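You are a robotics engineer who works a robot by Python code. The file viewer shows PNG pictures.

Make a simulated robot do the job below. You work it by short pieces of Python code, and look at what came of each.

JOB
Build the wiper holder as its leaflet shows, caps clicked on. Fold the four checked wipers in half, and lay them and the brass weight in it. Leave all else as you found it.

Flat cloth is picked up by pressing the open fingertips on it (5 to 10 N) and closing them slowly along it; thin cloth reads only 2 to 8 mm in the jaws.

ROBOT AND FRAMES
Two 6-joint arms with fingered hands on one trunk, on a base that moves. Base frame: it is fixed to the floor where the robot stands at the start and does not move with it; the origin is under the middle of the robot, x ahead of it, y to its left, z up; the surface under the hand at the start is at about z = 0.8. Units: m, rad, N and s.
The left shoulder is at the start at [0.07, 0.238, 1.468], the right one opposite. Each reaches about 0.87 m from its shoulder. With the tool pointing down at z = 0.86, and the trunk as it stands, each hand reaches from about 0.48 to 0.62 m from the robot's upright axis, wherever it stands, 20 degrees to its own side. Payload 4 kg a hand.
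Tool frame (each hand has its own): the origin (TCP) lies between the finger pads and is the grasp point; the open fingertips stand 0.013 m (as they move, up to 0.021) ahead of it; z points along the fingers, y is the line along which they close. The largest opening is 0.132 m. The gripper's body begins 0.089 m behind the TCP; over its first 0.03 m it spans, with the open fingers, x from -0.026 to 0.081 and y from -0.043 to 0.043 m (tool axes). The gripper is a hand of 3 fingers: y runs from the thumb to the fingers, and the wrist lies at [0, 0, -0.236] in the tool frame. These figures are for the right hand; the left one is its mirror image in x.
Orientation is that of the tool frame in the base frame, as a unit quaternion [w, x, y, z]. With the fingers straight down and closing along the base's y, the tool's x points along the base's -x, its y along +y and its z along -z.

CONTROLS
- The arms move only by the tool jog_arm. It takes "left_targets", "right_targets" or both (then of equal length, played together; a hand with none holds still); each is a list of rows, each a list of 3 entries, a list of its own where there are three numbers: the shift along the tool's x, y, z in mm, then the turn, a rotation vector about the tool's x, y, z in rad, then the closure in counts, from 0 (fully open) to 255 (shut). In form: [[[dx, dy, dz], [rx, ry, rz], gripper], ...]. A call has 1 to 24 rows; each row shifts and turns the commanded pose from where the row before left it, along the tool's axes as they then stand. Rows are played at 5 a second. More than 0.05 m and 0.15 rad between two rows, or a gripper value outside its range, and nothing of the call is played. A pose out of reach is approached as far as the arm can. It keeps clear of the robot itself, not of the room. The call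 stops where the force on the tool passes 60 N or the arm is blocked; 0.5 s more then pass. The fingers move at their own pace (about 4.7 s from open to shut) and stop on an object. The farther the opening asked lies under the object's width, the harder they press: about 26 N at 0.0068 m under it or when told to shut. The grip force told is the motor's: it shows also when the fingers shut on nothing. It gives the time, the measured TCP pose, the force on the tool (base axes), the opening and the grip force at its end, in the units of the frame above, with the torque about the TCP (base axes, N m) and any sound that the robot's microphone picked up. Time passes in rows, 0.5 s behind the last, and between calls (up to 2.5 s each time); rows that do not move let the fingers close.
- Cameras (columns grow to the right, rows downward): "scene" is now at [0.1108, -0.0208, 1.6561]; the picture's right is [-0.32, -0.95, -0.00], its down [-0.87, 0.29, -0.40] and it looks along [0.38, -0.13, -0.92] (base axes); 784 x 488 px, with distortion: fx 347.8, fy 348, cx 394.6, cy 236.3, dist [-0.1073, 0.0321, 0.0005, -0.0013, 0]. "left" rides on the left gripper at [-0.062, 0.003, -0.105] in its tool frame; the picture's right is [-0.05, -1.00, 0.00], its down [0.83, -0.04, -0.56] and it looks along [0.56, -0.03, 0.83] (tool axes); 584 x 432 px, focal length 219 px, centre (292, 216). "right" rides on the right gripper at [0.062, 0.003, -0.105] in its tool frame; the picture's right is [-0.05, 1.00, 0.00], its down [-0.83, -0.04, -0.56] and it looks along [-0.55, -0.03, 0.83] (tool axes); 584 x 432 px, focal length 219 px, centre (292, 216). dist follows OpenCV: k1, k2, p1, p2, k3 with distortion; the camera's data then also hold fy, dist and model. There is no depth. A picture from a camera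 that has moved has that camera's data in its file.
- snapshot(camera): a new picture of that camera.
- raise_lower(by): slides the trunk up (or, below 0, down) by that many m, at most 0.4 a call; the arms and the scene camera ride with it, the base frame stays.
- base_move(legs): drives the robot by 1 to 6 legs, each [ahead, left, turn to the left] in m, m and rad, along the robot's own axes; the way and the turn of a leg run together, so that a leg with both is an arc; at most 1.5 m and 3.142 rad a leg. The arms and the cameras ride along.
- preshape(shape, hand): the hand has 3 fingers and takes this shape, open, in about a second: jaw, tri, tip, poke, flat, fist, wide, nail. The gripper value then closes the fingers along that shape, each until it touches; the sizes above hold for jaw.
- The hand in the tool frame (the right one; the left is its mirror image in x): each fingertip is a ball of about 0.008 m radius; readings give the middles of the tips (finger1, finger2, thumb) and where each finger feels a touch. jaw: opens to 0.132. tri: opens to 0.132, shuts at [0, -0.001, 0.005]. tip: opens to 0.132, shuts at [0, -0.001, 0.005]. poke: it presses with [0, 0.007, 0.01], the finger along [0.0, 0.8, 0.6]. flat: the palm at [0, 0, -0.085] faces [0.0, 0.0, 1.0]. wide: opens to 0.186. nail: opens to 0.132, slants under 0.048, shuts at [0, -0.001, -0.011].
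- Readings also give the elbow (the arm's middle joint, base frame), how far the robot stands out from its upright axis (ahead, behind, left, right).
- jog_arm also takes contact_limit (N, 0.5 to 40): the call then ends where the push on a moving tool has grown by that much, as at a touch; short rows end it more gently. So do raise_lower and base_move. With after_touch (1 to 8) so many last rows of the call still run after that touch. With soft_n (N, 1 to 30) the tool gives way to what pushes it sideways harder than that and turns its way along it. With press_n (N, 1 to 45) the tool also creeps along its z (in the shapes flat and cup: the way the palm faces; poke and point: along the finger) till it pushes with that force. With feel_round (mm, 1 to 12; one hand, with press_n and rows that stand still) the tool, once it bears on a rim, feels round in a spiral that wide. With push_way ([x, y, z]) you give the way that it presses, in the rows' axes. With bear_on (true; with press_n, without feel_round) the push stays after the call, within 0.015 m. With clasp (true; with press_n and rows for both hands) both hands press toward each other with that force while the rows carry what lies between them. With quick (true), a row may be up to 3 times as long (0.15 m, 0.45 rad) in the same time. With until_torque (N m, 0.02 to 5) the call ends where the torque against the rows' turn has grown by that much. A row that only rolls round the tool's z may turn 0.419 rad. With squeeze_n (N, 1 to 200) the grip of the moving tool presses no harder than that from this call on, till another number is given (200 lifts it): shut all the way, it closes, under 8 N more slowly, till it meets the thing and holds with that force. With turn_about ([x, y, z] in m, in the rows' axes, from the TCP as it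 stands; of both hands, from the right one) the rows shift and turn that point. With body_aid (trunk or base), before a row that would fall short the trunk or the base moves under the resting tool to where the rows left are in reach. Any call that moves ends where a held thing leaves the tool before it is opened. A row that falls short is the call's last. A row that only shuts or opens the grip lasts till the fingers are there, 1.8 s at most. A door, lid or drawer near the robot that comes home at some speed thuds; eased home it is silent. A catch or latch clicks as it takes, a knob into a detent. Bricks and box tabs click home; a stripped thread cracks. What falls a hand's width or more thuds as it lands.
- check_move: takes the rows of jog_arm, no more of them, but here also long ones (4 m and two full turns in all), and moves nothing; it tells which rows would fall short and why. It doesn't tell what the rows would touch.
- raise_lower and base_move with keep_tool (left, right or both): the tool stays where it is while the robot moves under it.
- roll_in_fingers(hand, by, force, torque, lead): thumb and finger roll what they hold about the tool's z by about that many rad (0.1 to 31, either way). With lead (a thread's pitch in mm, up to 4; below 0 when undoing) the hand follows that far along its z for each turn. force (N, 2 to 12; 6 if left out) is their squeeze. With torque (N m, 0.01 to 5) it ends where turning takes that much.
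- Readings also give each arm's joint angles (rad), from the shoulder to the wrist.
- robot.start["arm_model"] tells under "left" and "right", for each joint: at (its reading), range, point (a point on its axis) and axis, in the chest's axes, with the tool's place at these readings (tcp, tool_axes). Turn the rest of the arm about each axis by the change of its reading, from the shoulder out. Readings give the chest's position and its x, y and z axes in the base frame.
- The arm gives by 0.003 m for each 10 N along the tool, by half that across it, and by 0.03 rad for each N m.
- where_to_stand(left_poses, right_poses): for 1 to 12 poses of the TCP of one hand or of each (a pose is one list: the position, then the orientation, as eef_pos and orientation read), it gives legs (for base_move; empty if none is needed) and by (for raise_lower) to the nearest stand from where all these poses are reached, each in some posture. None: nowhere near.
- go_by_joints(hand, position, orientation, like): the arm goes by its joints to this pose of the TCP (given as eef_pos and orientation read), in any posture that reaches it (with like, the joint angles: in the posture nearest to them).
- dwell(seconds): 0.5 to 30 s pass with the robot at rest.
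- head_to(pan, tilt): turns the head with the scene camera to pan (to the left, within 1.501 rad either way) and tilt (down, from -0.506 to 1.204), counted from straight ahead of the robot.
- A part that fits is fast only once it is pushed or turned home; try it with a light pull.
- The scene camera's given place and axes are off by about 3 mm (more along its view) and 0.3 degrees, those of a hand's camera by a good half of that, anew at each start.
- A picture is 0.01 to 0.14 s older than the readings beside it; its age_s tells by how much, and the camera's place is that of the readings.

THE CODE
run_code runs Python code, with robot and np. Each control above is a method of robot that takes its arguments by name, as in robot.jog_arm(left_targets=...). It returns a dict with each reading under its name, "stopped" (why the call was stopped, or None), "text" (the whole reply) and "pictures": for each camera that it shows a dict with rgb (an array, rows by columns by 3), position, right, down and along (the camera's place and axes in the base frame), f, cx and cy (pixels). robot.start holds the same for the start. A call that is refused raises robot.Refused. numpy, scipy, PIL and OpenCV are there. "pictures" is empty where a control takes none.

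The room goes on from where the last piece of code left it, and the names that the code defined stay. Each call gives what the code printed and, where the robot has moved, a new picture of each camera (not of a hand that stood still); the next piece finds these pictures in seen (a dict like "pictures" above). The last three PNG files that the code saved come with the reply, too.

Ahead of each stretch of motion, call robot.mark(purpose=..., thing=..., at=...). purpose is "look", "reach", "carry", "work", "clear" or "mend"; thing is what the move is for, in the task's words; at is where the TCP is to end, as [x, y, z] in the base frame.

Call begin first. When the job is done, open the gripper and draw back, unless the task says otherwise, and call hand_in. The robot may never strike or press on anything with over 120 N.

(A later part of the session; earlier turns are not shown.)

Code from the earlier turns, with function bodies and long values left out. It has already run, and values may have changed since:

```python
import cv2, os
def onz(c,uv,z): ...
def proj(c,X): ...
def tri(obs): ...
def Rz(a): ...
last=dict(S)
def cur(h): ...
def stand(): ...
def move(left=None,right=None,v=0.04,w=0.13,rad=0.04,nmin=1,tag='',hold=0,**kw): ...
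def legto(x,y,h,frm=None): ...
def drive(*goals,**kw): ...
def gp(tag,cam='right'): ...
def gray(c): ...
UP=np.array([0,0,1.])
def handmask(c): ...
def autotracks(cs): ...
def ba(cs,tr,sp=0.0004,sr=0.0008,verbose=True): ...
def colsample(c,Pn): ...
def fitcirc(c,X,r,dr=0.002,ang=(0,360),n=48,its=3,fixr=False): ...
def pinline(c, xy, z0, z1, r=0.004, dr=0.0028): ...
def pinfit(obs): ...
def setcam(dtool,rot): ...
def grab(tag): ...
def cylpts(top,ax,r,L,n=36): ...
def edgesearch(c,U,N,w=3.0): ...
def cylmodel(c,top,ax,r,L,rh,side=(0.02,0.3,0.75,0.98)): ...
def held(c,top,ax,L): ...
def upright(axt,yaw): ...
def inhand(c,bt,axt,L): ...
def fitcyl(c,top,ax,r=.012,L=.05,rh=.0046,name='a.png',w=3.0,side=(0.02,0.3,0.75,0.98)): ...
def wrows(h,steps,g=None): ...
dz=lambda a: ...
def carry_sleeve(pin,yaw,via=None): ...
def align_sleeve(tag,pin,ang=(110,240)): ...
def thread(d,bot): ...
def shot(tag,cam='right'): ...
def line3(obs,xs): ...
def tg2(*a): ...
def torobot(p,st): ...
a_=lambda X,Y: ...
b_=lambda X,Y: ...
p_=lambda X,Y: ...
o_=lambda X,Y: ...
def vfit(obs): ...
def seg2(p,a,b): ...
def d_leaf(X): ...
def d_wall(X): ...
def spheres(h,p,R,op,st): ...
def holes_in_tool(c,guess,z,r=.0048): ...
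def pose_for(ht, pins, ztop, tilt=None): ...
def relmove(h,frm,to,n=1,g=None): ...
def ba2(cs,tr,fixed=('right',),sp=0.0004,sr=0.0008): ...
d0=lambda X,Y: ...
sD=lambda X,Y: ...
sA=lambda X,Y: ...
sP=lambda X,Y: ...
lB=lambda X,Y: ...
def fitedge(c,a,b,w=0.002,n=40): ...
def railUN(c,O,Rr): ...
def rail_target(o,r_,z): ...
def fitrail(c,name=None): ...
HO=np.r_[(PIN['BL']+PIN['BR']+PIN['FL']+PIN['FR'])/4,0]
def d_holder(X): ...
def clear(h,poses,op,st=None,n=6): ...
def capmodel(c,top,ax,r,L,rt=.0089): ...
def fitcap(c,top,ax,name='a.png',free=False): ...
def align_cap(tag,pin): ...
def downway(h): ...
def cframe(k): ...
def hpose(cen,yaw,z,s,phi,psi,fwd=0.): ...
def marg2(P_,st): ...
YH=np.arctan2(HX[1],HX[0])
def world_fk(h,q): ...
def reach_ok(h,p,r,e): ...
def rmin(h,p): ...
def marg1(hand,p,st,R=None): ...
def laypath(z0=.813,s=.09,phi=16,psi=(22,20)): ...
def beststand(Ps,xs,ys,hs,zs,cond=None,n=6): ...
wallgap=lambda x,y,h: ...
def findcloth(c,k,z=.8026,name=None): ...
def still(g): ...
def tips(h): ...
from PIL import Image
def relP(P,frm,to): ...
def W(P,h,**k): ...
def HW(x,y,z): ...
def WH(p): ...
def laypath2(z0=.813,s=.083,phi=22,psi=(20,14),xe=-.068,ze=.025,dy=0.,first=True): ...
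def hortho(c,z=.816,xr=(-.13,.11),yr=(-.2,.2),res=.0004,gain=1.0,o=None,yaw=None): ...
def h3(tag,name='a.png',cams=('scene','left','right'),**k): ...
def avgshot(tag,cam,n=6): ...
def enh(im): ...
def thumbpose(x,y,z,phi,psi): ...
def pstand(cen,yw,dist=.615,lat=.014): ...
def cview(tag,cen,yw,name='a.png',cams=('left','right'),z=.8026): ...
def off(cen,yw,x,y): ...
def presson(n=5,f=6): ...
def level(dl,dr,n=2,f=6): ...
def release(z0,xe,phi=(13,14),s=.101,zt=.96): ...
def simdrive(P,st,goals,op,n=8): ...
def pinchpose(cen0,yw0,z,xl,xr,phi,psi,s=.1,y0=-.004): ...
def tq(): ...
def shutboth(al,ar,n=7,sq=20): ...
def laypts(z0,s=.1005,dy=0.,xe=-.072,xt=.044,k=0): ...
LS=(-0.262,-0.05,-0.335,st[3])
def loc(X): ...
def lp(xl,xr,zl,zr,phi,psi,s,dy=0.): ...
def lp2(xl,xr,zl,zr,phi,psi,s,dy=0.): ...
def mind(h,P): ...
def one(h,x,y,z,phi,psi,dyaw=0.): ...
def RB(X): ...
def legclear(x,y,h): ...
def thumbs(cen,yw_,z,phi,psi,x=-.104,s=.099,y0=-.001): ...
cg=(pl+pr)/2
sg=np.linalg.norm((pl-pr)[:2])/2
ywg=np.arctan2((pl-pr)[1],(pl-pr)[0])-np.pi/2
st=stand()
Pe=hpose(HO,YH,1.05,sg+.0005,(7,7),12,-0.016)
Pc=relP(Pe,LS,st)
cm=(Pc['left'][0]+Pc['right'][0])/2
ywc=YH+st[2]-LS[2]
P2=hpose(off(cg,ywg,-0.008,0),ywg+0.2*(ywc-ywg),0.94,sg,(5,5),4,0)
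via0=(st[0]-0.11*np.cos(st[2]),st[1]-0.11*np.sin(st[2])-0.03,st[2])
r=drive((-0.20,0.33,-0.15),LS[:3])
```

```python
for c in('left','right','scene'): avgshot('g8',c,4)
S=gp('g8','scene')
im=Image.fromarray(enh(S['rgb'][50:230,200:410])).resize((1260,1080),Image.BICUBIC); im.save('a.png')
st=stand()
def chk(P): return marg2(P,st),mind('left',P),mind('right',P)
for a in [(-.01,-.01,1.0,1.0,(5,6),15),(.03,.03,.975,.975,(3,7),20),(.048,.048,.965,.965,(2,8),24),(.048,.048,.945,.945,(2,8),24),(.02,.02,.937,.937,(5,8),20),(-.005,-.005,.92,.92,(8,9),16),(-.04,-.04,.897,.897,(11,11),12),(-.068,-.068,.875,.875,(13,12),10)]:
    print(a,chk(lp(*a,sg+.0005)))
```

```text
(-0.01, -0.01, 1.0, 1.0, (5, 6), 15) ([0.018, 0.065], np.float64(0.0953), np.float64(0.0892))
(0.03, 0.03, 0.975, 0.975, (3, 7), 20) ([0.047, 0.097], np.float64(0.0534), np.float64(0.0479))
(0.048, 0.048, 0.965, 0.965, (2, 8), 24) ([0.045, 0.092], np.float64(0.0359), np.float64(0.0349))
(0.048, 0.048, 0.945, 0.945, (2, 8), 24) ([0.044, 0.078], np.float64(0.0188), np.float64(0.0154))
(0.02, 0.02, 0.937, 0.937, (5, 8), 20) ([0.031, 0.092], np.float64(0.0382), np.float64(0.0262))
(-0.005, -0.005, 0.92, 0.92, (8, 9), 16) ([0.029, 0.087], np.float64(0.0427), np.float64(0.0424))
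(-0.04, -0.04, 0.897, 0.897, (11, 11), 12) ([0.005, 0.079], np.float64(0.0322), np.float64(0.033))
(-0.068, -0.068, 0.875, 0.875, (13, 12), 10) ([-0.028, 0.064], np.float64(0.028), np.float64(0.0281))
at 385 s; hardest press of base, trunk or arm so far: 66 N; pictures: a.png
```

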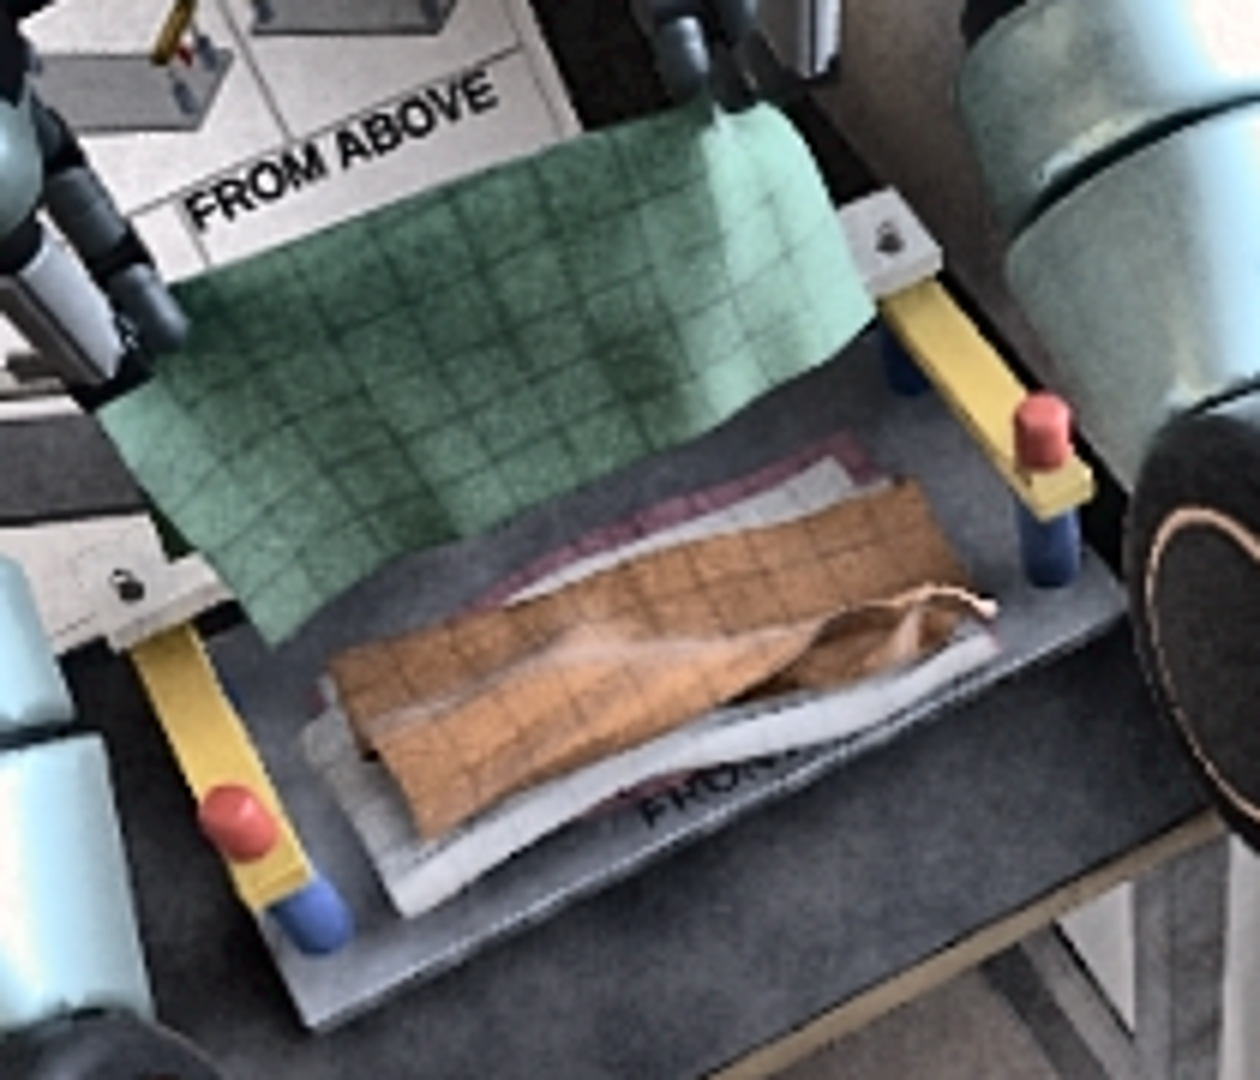

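```python
path=[(-.01,-.01,1.0,1.0,(5,6),15),(.03,.03,.975,.975,(3,7),20),(.048,.048,.965,.965,(2,8),24),(.048,.048,.945,.945,(2,8),24),(.02,.02,.937,.937,(5,8),20),(-.005,-.005,.92,.92,(8,9),16),(-.04,-.04,.897,.897,(11,11),12),(-.068,-.068,.875,.875,(13,12),10),(-.06,-.06,.91,.91,(13,13),9),(-.04,-.04,.965,.965,(13,14),9)]
PP=[lp(*a,sg+.0005) for a in path]
res=[]
for dx in(-.03,-.02,-.01,0):
  for dy in(-.04,-.03,-.02,-.01,0):
    for dh in(-.03,0,.03):
      for dz in (0,):
        s_=(st[0]+dx,st[1]+dy,st[2]+dh,st[3]+dz)
        m=np.array([marg2(P,s_) for P in PP]); res.append((m.min(),dx,dy,dh,dz,m.min(0)))
res.sort(key=lambda x:-x[0])
for x in res[:14]: print(x)
print([ (x) for x in res if x[3]==0][:8])
```

```text
(np.float64(0.041), -0.02, -0.03, 0.03, 0, array([0.041, 0.044]))
(np.float64(0.03), -0.01, -0.01, -0.03, 0, array([0.041, 0.03 ]))
(np.float64(0.028), -0.01, -0.02, 0, 0, array([0.028, 0.031]))
(np.float64(0.027), -0.02, -0.02, 0, 0, array([0.053, 0.027]))
(np.float64(0.026), -0.01, 0, -0.03, 0, array([0.026, 0.027]))
(np.float64(0.025), -0.03, -0.04, 0.03, 0, array([0.08 , 0.025]))
(np.float64(0.025), -0.02, -0.02, 0.03, 0, array([0.025, 0.049]))
(np.float64(0.024), -0.02, -0.01, 0, 0, array([0.038, 0.024]))
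(np.float64(0.023), -0.03, -0.03, 0.03, 0, array([0.064, 0.023]))
(np.float64(0.022), -0.02, -0.04, 0.03, 0, array([0.057, 0.022]))
(np.float64(0.021), -0.02, -0.03, 0, 0, array([0.069, 0.021]))
(np.float64(0.02), -0.03, -0.02, 0.03, 0, array([0.049, 0.02 ]))
(np.float64(0.02), -0.02, 0, 0, 0, array([0.023, 0.02 ]))
(np.float64(0.017), -0.03, -0.01, 0.03, 0, array([0.036, 0.017]))
[(np.float64(0.028), -0.01, -0.02, 0, 0, array([0.028, 0.031])), (np.float64(0.027), -0.02, -0.02, 0, 0, array([0.053, 0.027])), (np.float64(0.024), -0.02, -0.01, 0, 0, array([0.038, 0.024])), (np.float64(0.021), -0.02, -0.03, 0, 0, array([0.069, 0.021])), (np.float64(0.02), -0.02, 0, 0, 0, array([0.023, 0.02 ])), (np.float64(0.013), -0.01, -0.01, 0, 0, array([0.013, 0.053])), (np.float64(0.009), -0.01, -0.03, 0, 0, array([0.045, 0.009])), (np.float64(0.003), -0.03, -0.04, 0, 0, array([0.108, 0.003]))]
at 385 s; hardest press of base, trunk or arm so far: 66 N; pictures: none, as the robot has not moved
```

```python
r=drive((st[0]-.02,st[1]-.028,st[2]+.025))
st=stand()
print(WH(cur('left')[0]),WH(cur('right')[0]))
for a,P in zip(path,PP): print(a,marg2(P,st))
```

```text
t 386.5 stopped: None
  left [ 0.3638 -0.1403  1.0503] rpy [ 0.208 -0.119 -1.697] F [-0.7, -0.8, 0.2] T [0.08, -0.1, 0.05] open 0.0 grip 20.2
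  right [ 0.3428 -0.3397  1.0506] rpy [ 0.212  0.121 -1.652] F [-0.5, 1.1, -0.6] T [-0.12, -0.12, -0.05] open 0.0 grip 19.7
  | hardest press of base, trunk or arm so far: 66 N
stand (-0.273, -0.0615, -0.324, 1.3094) [0.73, 0.27, 0.3, 0.31]
[-0.0297  0.0939  1.0503] [-0.0274 -0.1066  1.0506]
(-0.01, -0.01, 1.0, 1.0, (5, 6), 15) [0.088, 0.037]
(0.03, 0.03, 0.975, 0.975, (3, 7), 20) [0.11, 0.071]
(0.048, 0.048, 0.965, 0.965, (2, 8), 24) [0.107, 0.063]
(0.048, 0.048, 0.945, 0.945, (2, 8), 24) [0.104, 0.049]
(0.02, 0.02, 0.937, 0.937, (5, 8), 20) [0.095, 0.067]
(-0.005, -0.005, 0.92, 0.92, (8, 9), 16) [0.095, 0.062]
(-0.04, -0.04, 0.897, 0.897, (11, 11), 12) [0.077, 0.05]
(-0.068, -0.068, 0.875, 0.875, (13, 12), 10) [0.048, 0.031]
(-0.06, -0.06, 0.91, 0.91, (13, 13), 9) [0.077, 0.052]
(-0.04, -0.04, 0.965, 0.965, (13, 14), 9) [0.127, 0.089]
at 387 s; hardest press of base, trunk or arm so far: 66 N; pictures: scene, right, left
```

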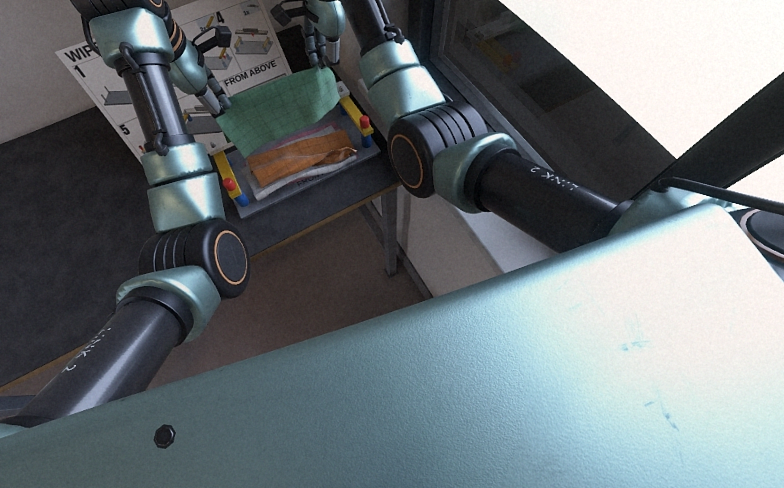

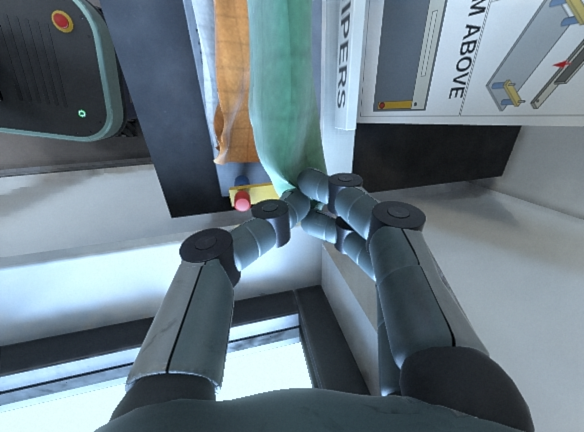

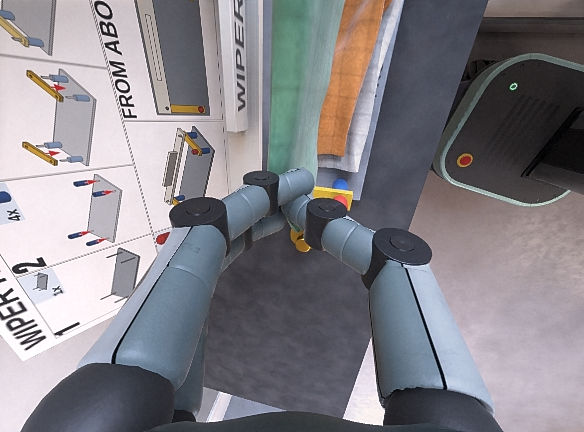

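```python
s_=sg+.0005
Q=[lp(-.012,-.012,1.0,1.0,(5,6),15,s_),lp(.028,.028,.978,.978,(3,7),20,s_),lp(.046,.046,.968,.968,(2,8),24,s_)]
robot.mark(purpose='carry',thing='green checked wiper',at=[float(x) for x in HW(-0.068,0,0.875)])
r=move(left=[W(P,'left',v=v) for P,v in zip(Q,(.025,.018,.013))],right=[W(P,'right',v=v) for P,v in zip(Q,(.025,.018,.013))],rad=.02)
for c in('left','right','scene'): avgshot('g9',c,4)
S=gp('g9','scene')
im=Image.fromarray(enh(S['rgb'][60:240,190:400])).resize((1260,1080),Image.BICUBIC); im.save('a.png')
```

```text
t 389.3 stopped: None
  left [ 0.4411 -0.1421  0.967 ] rpy [ 0.421 -0.034 -1.703] F [-0.8, -0.1, 0.3] T [-0.01, -0.09, 0.01] open 0.0 grip 19.9
  right [ 0.418  -0.3402  0.9677] rpy [ 0.423  0.124 -1.63 ] F [-1.0, 1.0, -0.3] T [-0.13, -0.19, -0.09] open 0.0 grip 20.3
  | left joints allow a turn about the tool's z of: [3.142, -2.618]
  | right joints allow a turn about the tool's z of: [2.967, -2.967]
  | hardest press of base, trunk or arm so far: 66 N
at 389 s; hardest press of base, trunk or arm so far: 66 N; pictures: scene, right, left, a.png
```

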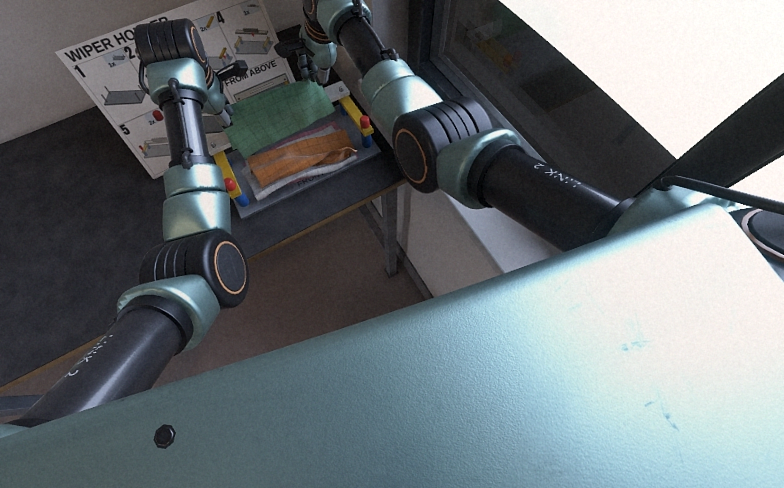

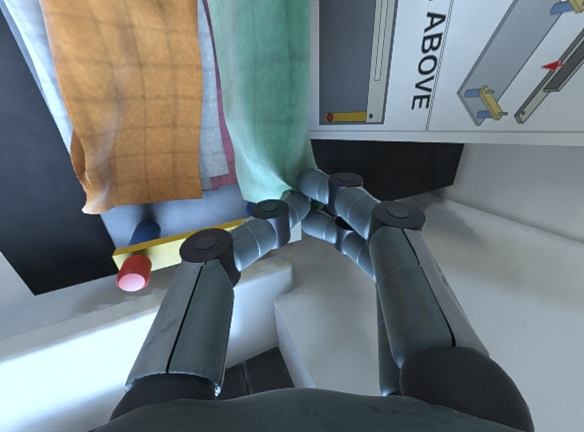

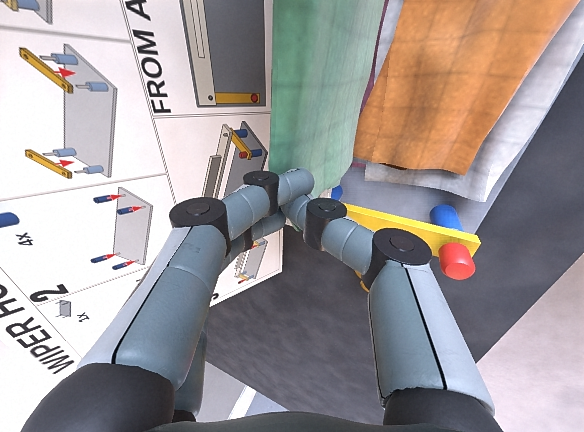

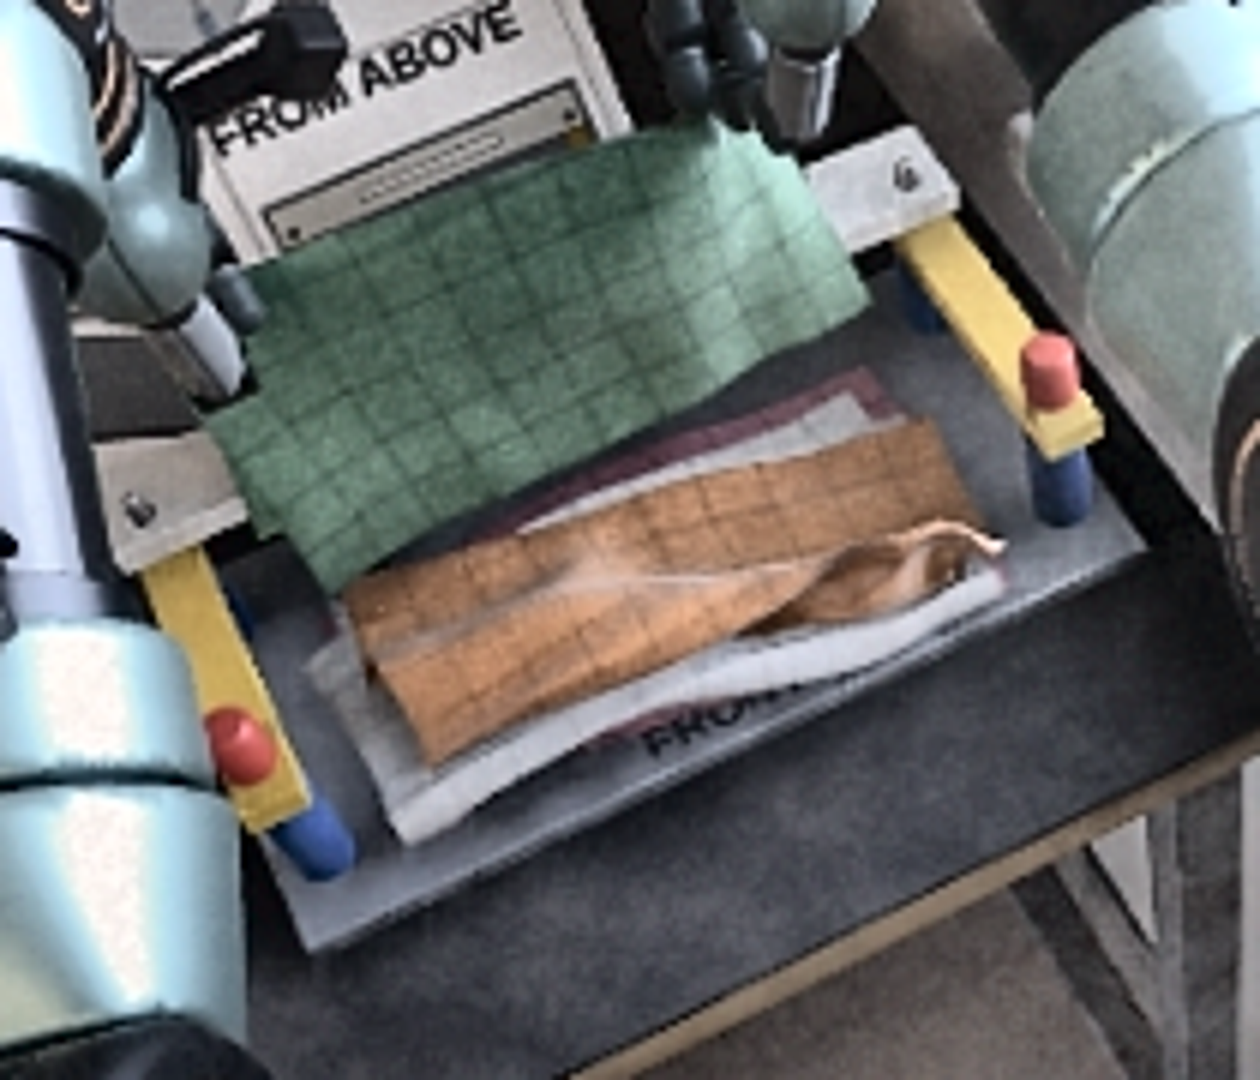

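```python
L=gp('g9','left'); Rr=gp('g9','right')
Image.fromarray(np.hstack([np.array(Image.fromarray(enh(L['rgb'][90:230,260:400])).resize((700,700),Image.BICUBIC)),np.array(Image.fromarray(enh(Rr['rgb'][90:230,190:330])).resize((700,700),Image.BICUBIC))])).save('a.png')
for nm,uv,c in(('FL',(245,159.2),L),('FR',(335.3,109.7),Rr),('RL',(233.7,149.7),L)):
    for z in(.82,.83,.84,.85,.86,.87):
        X=onz(S,uv,z); print(nm,z,np.round(WH(X),3),np.round(proj(c,X)))
```

```text
FL 0.82 [0.048 0.114 0.82 ] [346. 158.]
FL 0.83 [0.039 0.113 0.83 ] [352. 161.]
FL 0.84 [0.03  0.113 0.84 ] [359. 165.]
FL 0.85 [0.02  0.112 0.85 ] [368. 169.]
FL 0.86 [0.011 0.111 0.86 ] [377. 173.]
FL 0.87 [0.002 0.11  0.87 ] [387. 177.]
FR 0.82 [ 0.075 -0.144  0.82 ] [266. 194.]
FR 0.83 [ 0.065 -0.141  0.83 ] [261. 196.]
FR 0.84 [ 0.056 -0.138  0.84 ] [255. 197.]
FR 0.85 [ 0.046 -0.135  0.85 ] [248. 199.]
FR 0.86 [ 0.037 -0.132  0.86 ] [241. 201.]
FR 0.87 [ 0.027 -0.129  0.87 ] [233. 204.]
RL 0.82 [0.09  0.129 0.82 ] [308. 165.]
RL 0.83 [0.081 0.128 0.83 ] [313. 168.]
RL 0.84 [0.071 0.127 0.84 ] [319. 171.]
RL 0.85 [0.061 0.126 0.85 ] [325. 175.]
RL 0.86 [0.052 0.125 0.86 ] [331. 179.]
RL 0.87 [0.042 0.124 0.87 ] [338. 183.]
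at 389 s; hardest press of base, trunk or arm so far: 66 N; pictures: a.png
```

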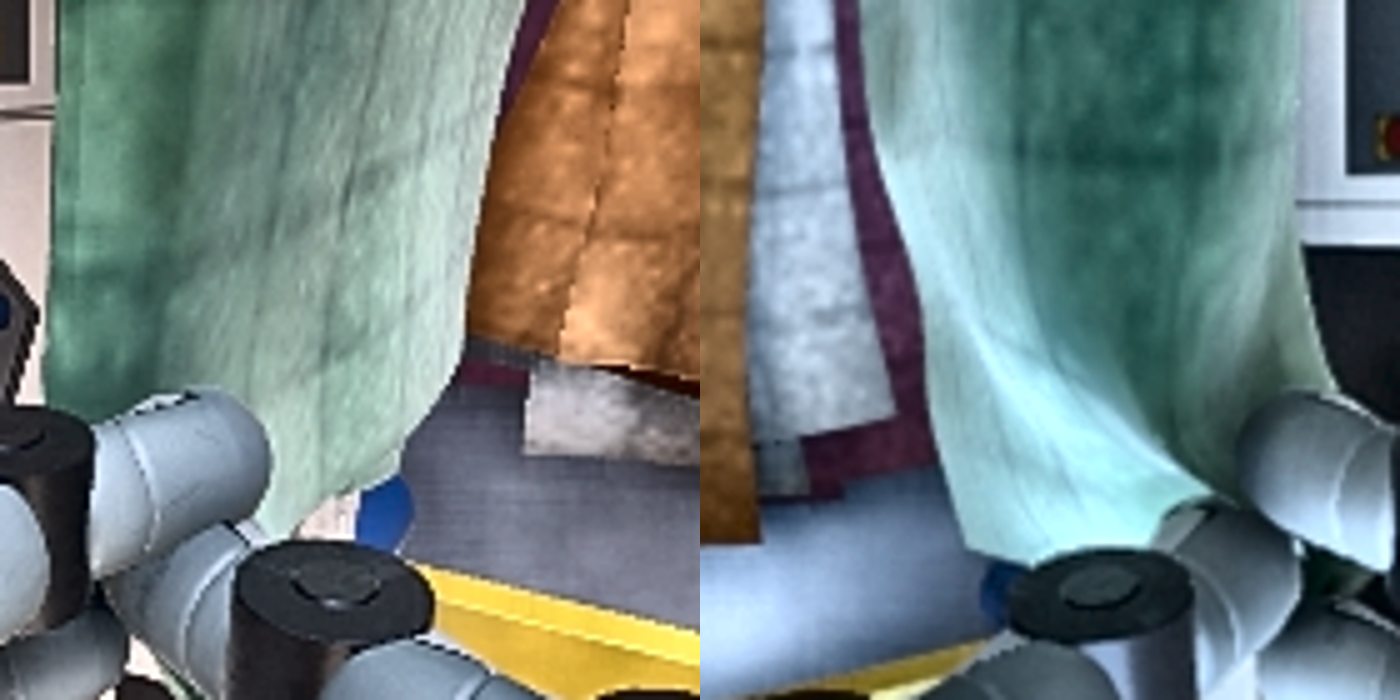

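```python
Q=[lp2(.047,.047,.959,.955,(2,8),(24,24),s_),lp2(.034,.046,.945,.940,(3,8),(21,24),s_)]
print([chk(P) for P in Q])
r=move(left=[W(P,'left',v=.007) for P in Q],right=[W(P,'right',v=.007) for P in Q],rad=.006)
def look(tag):
    for c in('left','right','scene'): avgshot(tag,c,4)
    S=gp(tag,'scene')
    Image.fromarray(enh(S['rgb'][60:240,190:400])).resize((1260,1080),Image.BICUBIC).save('a.png')
    L=gp(tag,'left'); Rr=gp(tag,'right')
    Image.fromarray(np.hstack([np.array(Image.fromarray(enh(L['rgb'][0:240,220:420])).resize((800,960),Image.BICUBIC)),np.array(Image.fromarray(enh(Rr['rgb'][0:240,160:360])).resize((800,960),Image.BICUBIC))])).save('b.png')
look('g10')
print(WH(cur('left')[0]),WH(cur('right')[0]))
```

```text
[([0.104, 0.059], np.float64(0.0309), np.float64(0.0252)), ([0.096, 0.045], np.float64(0.0284), np.float64(0.0111))]
t 390.9 stopped: None
  left [ 0.4279 -0.1426  0.945 ] rpy [ 0.362 -0.045 -1.645] F [-0.3, 0.0, 0.3] T [-0.01, -0.03, 0.0] open 0.0 grip 20.4
  right [ 0.4172 -0.3412  0.9403] rpy [ 0.425  0.131 -1.567] F [-0.9, 1.2, -0.2] T [-0.15, -0.16, -0.1] open 0.0 grip 20.1
  | left joints allow a turn about the tool's z of: [3.316, -2.618]
  | right joints allow a turn about the tool's z of: [3.142, -2.793]
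  | hardest press of base, trunk or arm so far: 66 N
[0.0342 0.099  0.945 ] [ 0.0467 -0.0995  0.9403]
at 391 s; hardest press of base, trunk or arm so far: 66 N; pictures: scene, right, left, a.png, b.png
```

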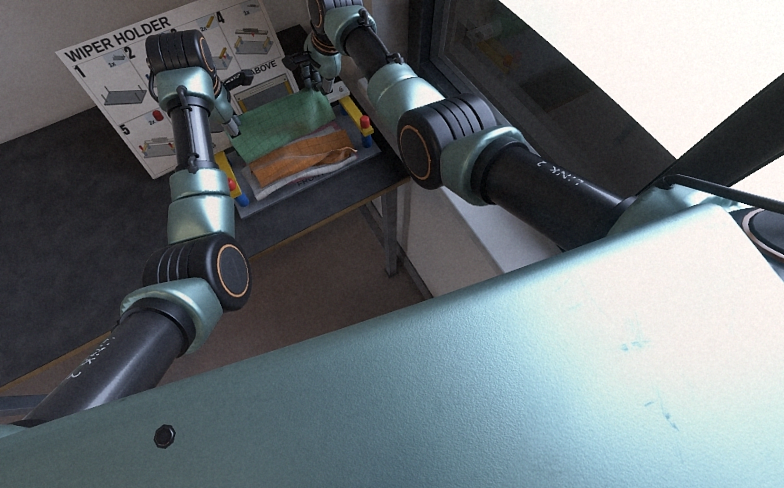

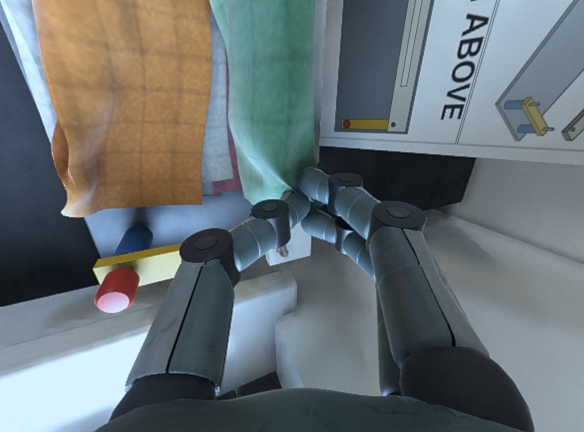

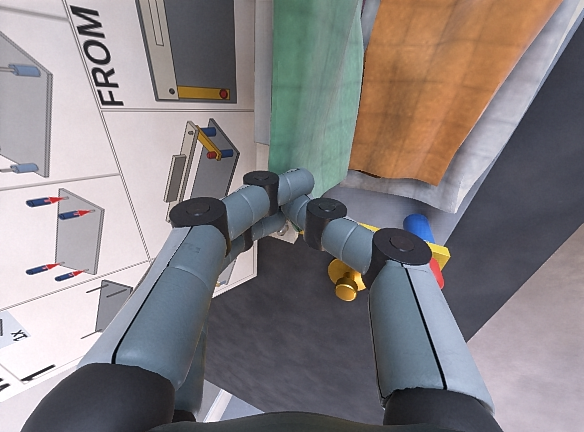

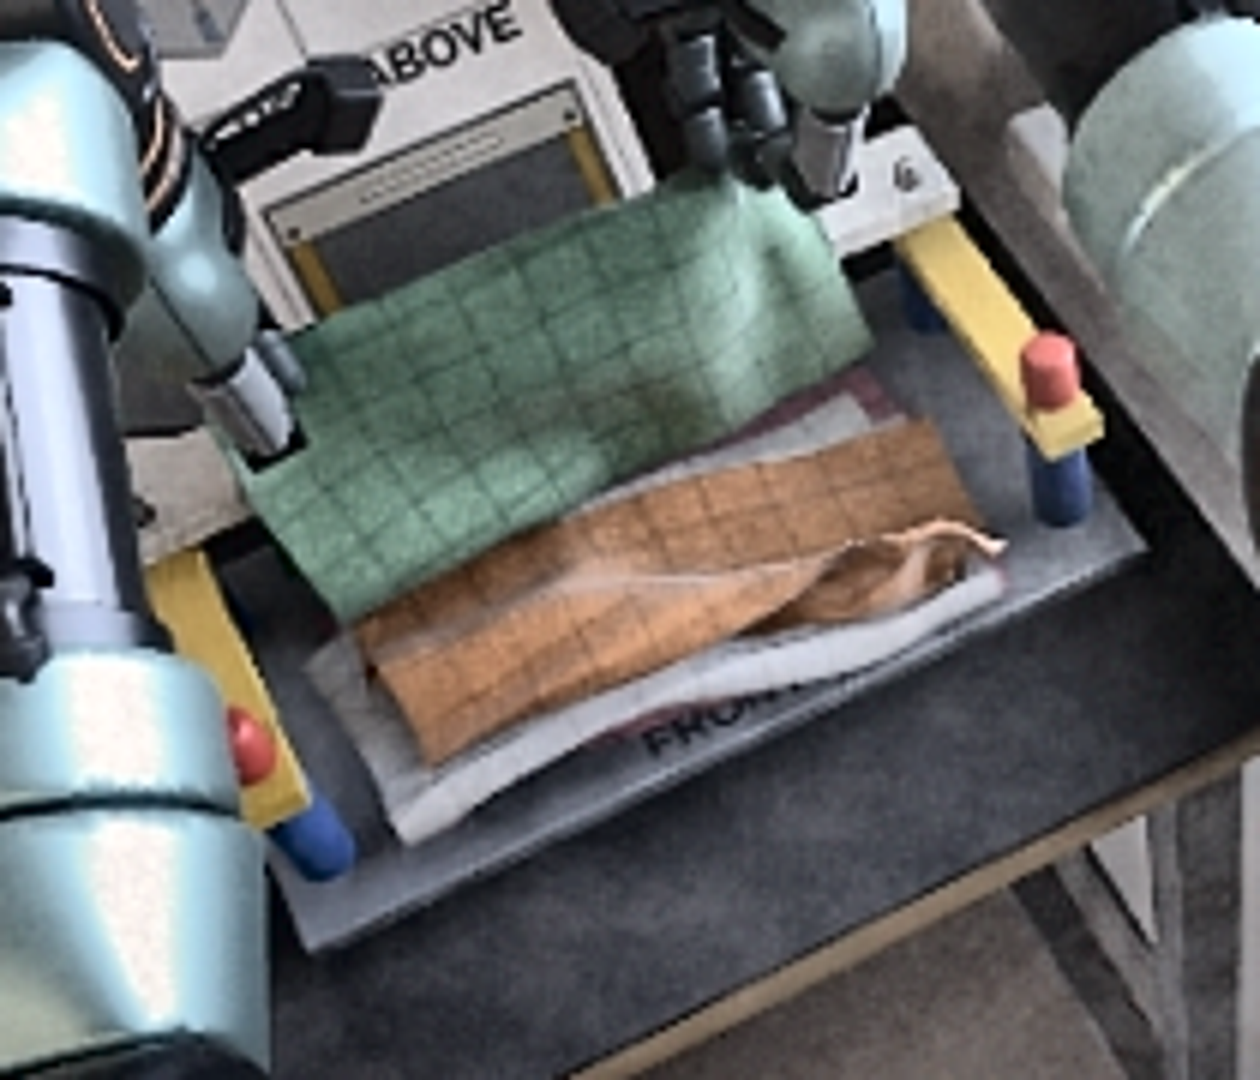

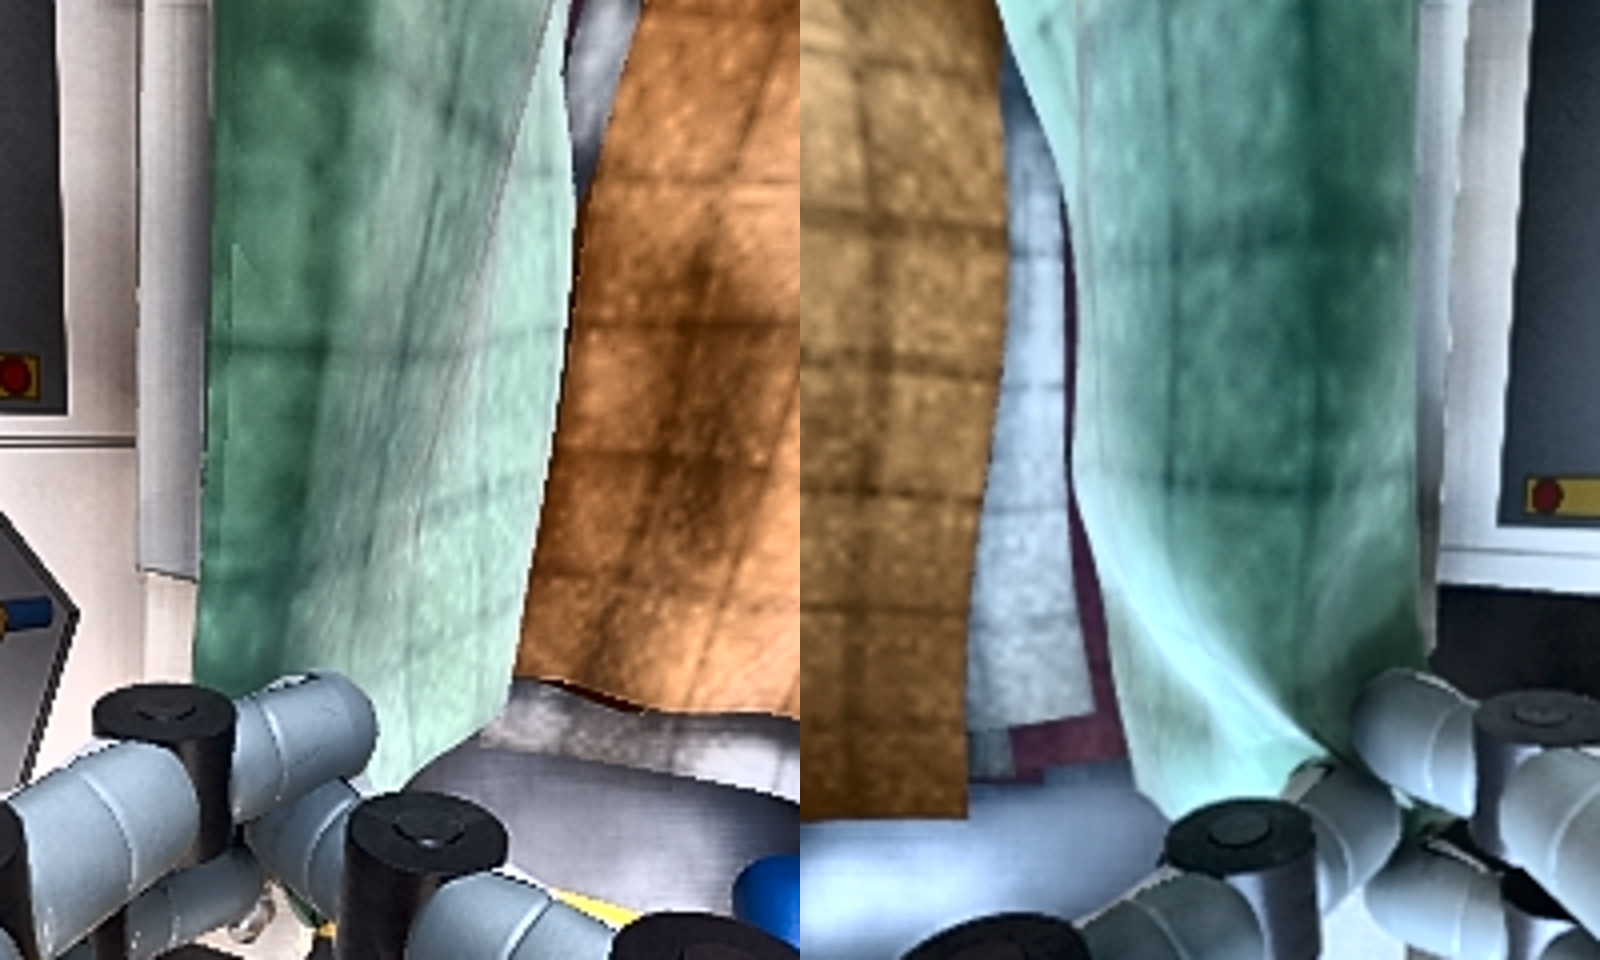

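```python
S=gp('g10','scene');L=gp('g10','left');Rr=gp('g10','right')
ls=[(220+x/4,y/4) for x,y in[(505,712),(522,620),(548,470),(565,330),(578,200),(565,70)]]
ss=[(190+x/6,60+y/6) for x,y in[(345,628),(420,590),(500,548),(590,505),(670,462),(740,430),(800,390),(875,343)]]
rs=[(160+(x-800)/4,y/4) for x,y in[(1138,790),(1115,640),(1075,480),(1065,200),(1000,0)]]
for z in(.82,.83,.84,.85):
    print(z)
    for nm,c,pts in(('L',L,ls),('S',S,ss),('R',Rr,rs)):
        print(' ',nm,[tuple(np.round(WH(onz(c,p,z))[:2]*1000).astype(int).tolist()) for p in pts])
print(tri([(L,ls[0]),(S,ss[0])]), WH(tri([(L,ls[0]),(S,ss[0])])[0]))
print(tri([(Rr,rs[0]),(S,ss[-1])]), WH(tri([(Rr,rs[0]),(S,ss[-1])])[0]))
```

```text
0.82
  L [(18, 124), (20, 100), (22, 65), (26, 38), (29, 16), (37, -4)]
  S [(29, 115), (30, 81), (33, 46), (34, 5), (37, -32), (37, -64), (44, -95), (51, -133)]
  R [(44, -133), (42, -93), (36, -57), (40, -4), (32, 26)]
0.83
  L [(18, 120), (19, 97), (21, 64), (25, 38), (28, 17), (35, -2)]
  S [(20, 114), (22, 81), (24, 46), (25, 6), (28, -31), (28, -62), (35, -93), (42, -131)]
  R [(42, -129), (40, -92), (35, -57), (39, -6), (31, 23)]
0.84
  L [(17, 117), (18, 95), (21, 63), (24, 38), (27, 18), (34, 0)]
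  S [(11, 113), (13, 81), (15, 46), (16, 7), (19, -29), (19, -61), (26, -90), (33, -128)]
  R [(40, -126), (38, -90), (33, -57), (37, -8), (29, 19)]
0.85
  L [(16, 113), (18, 92), (20, 62), (23, 39), (26, 19), (32, 2)]
  S [(3, 112), (4, 80), (6, 46), (7, 8), (10, -28), (10, -59), (17, -88), (23, -125)]
  R [(38, -123), (37, -88), (32, -57), (35, -11), (28, 16)]
(array([ 0.4121, -0.1241,  0.8361]), [array([ 1.5, -2.3]), array([-1.2, -0. ])]) [0.0164 0.1155 0.8361]
(array([ 0.4096, -0.3715,  0.8287]), [array([0.1, 0.5]), array([-0.2,  0.1])]) [ 0.0426 -0.1304  0.8287]
at 391 s; hardest press of base, trunk or arm so far: 66 N; pictures: none, as the robot has not moved
```

```python
avgshot('g10','scene',12)
def vort(c,x0,zr=(.80,.99),yr=(.16,-.16),res=.00025):
    ys=np.arange(yr[0],yr[1],-res); zs=np.arange(zr[1],zr[0],-res)
    Y,Z=np.meshgrid(ys,zs); X=HW(x0,0,0)[None,None,:]+Y[...,None]*(HW(0,1,0)-HW(0,0,0))+Z[...,None]*UP
    uv=proj(c,X.reshape(-1,3)).reshape(*Y.shape,2).astype(np.float32)
    return cv2.remap(np.array(c['rgb']).astype(np.uint8),uv[...,0],uv[...,1],cv2.INTER_CUBIC)
Image.fromarray(np.vstack([enh(vort(gp('g9','scene'),.04)),enh(vort(gp('g10','scene'),.033))])).save('a.png')
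```

```text
at 391 s; hardest press of base, trunk or arm so far: 66 N; pictures: a.png
```

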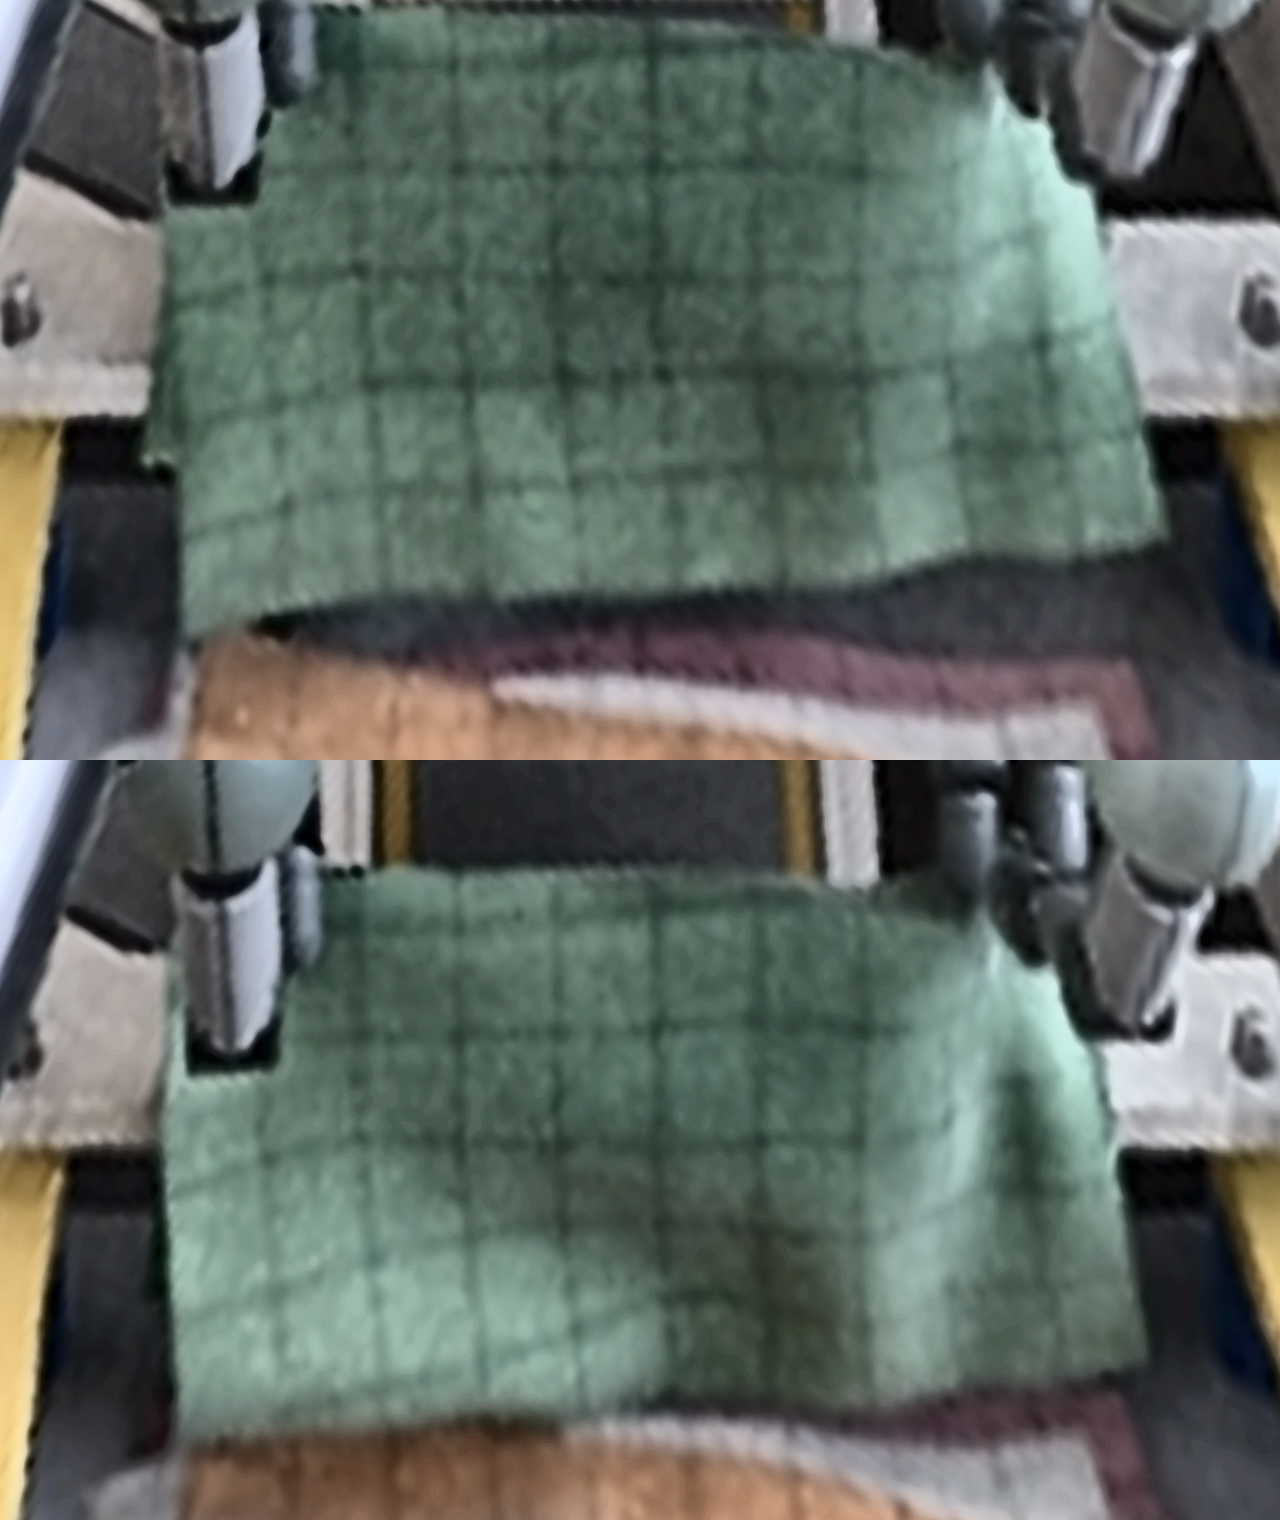

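```python
Q=[lp2(.022,.032,.937,.929,(4,8),(19,22),s_),lp2(-.002,.004,.924,.919,(7,9),(16,18),s_),lp2(-.034,-.032,.900,.899,(10,10),(12,13),s_),lp2(-.058,-.058,.876,.878,(12,11),(10,11),s_)]
for P in Q: print(chk(P), [clear(h,[P[h]],0,st) for h in('left','right')])
```

```text
[(0.028, ('holder', 'tip'), 0), (0.0395, ('holder', 'dip'), 0), (0.052, ('holder', 'mid'), 0), (0.0672, ('holder', 'pip'), 0), (0.0908, ('holder', 'prox'), 0), (0.1128, ('holder', 'palm'), 0)]
[(0.0175, ('holder', 'tip'), 0), (0.0301, ('holder', 'dip'), 0), (0.0438, ('holder', 'mid'), 0), (0.0599, ('holder', 'pip'), 0), (0.083, ('holder', 'prox'), 0), (0.1031, ('wall', 'tip'), 0)]
([0.094, 0.059], np.float64(0.0357), np.float64(0.0129)) [None, None]
[(0.0446, ('holder', 'tip'), 0), (0.0471, ('holder', 'dip'), 0), (0.0528, ('holder', 'mid'), 0), (0.0631, ('holder', 'pip'), 0), (0.0856, ('holder', 'prox'), 0), (0.1044, ('holder', 'palm'), 0)]
[(0.036, ('holder', 'tip'), 0), (0.0413, ('holder', 'dip'), 0), (0.0472, ('holder', 'mid'), 0), (0.058, ('holder', 'pip'), 0), (0.0765, ('holder', 'prox'), 0), (0.0958, ('holder', 'palm'), 0)]
([0.089, 0.07], np.float64(0.0433), np.float64(0.0352)) [None, None]
[(0.0343, ('holder', 'tip'), 0), (0.042, ('holder', 'dip'), 0), (0.0444, ('holder', 'mid'), 0), (0.0519, ('holder', 'pip'), 0), (0.0675, ('holder', 'prox'), 0), (0.0815, ('holder', 'palm'), 0)]
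[(0.0341, ('holder', 'tip'), 0), (0.0411, ('holder', 'dip'), 0), (0.0427, ('holder', 'mid'), 0), (0.0495, ('holder', 'pip'), 0), (0.0651, ('holder', 'prox'), 0), (0.0796, ('holder', 'palm'), 0)]
([0.081, 0.049], np.float64(0.0335), np.float64(0.0342)) [None, None]
[(0.0252, ('holder', 'dip'), 0), (0.0297, ('holder', 'tip'), 0), (0.0308, ('holder', 'mid'), 0), (0.0392, ('holder', 'pip'), 0), (0.0495, ('holder', 'prox'), 0), (0.0623, ('holder', 'palm'), 0)]
[(0.027, ('holder', 'dip'), 0), (0.0296, ('holder', 'tip'), 0), (0.0319, ('holder', 'mid'), 0), (0.041, ('holder', 'pip'), 0), (0.052, ('holder', 'prox'), 0), (0.0651, ('holder', 'palm'), 0)]
([0.062, 0.031], np.float64(0.0279), np.float64(0.0281)) [None, None]
at 391 s; hardest press of base, trunk or arm so far: 66 N; pictures: none, as the robot has not moved
```

```python
r=move(left=[W(P,'left',v=.011) for P in Q],right=[W(P,'right',v=.011) for P in Q],rad=.012)
look('g11'); h3('g11',name='c.png',res=.0004,z=.835)
print(WH(cur('left')[0]),WH(cur('right')[0]))
```

```text
t 394.2 stopped: None
  left [ 0.336  -0.1311  0.8763] rpy [ 0.179 -0.206 -1.724] F [-0.4, -0.4, -0.1] T [0.05, -0.07, 0.04] open 0.0 grip 19.8
  right [ 0.3115 -0.3288  0.8777] rpy [ 0.192  0.187 -1.653] F [-0.7, 1.0, -0.1] T [-0.15, -0.13, -0.06] open 0.0 grip 19.5
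  | left joints allow a turn about the tool's z of: [3.142, -2.618]
  | right joints allow a turn about the tool's z of: [2.967, -2.793]
  | hardest press of base, trunk or arm so far: 66 N
[-0.0584  0.0998  0.8763] [-0.0598 -0.0994  0.8777]
at 394 s; hardest press of base, trunk or arm so far: 66 N; pictures: scene, right, left, a.png, b.png, c.png
```

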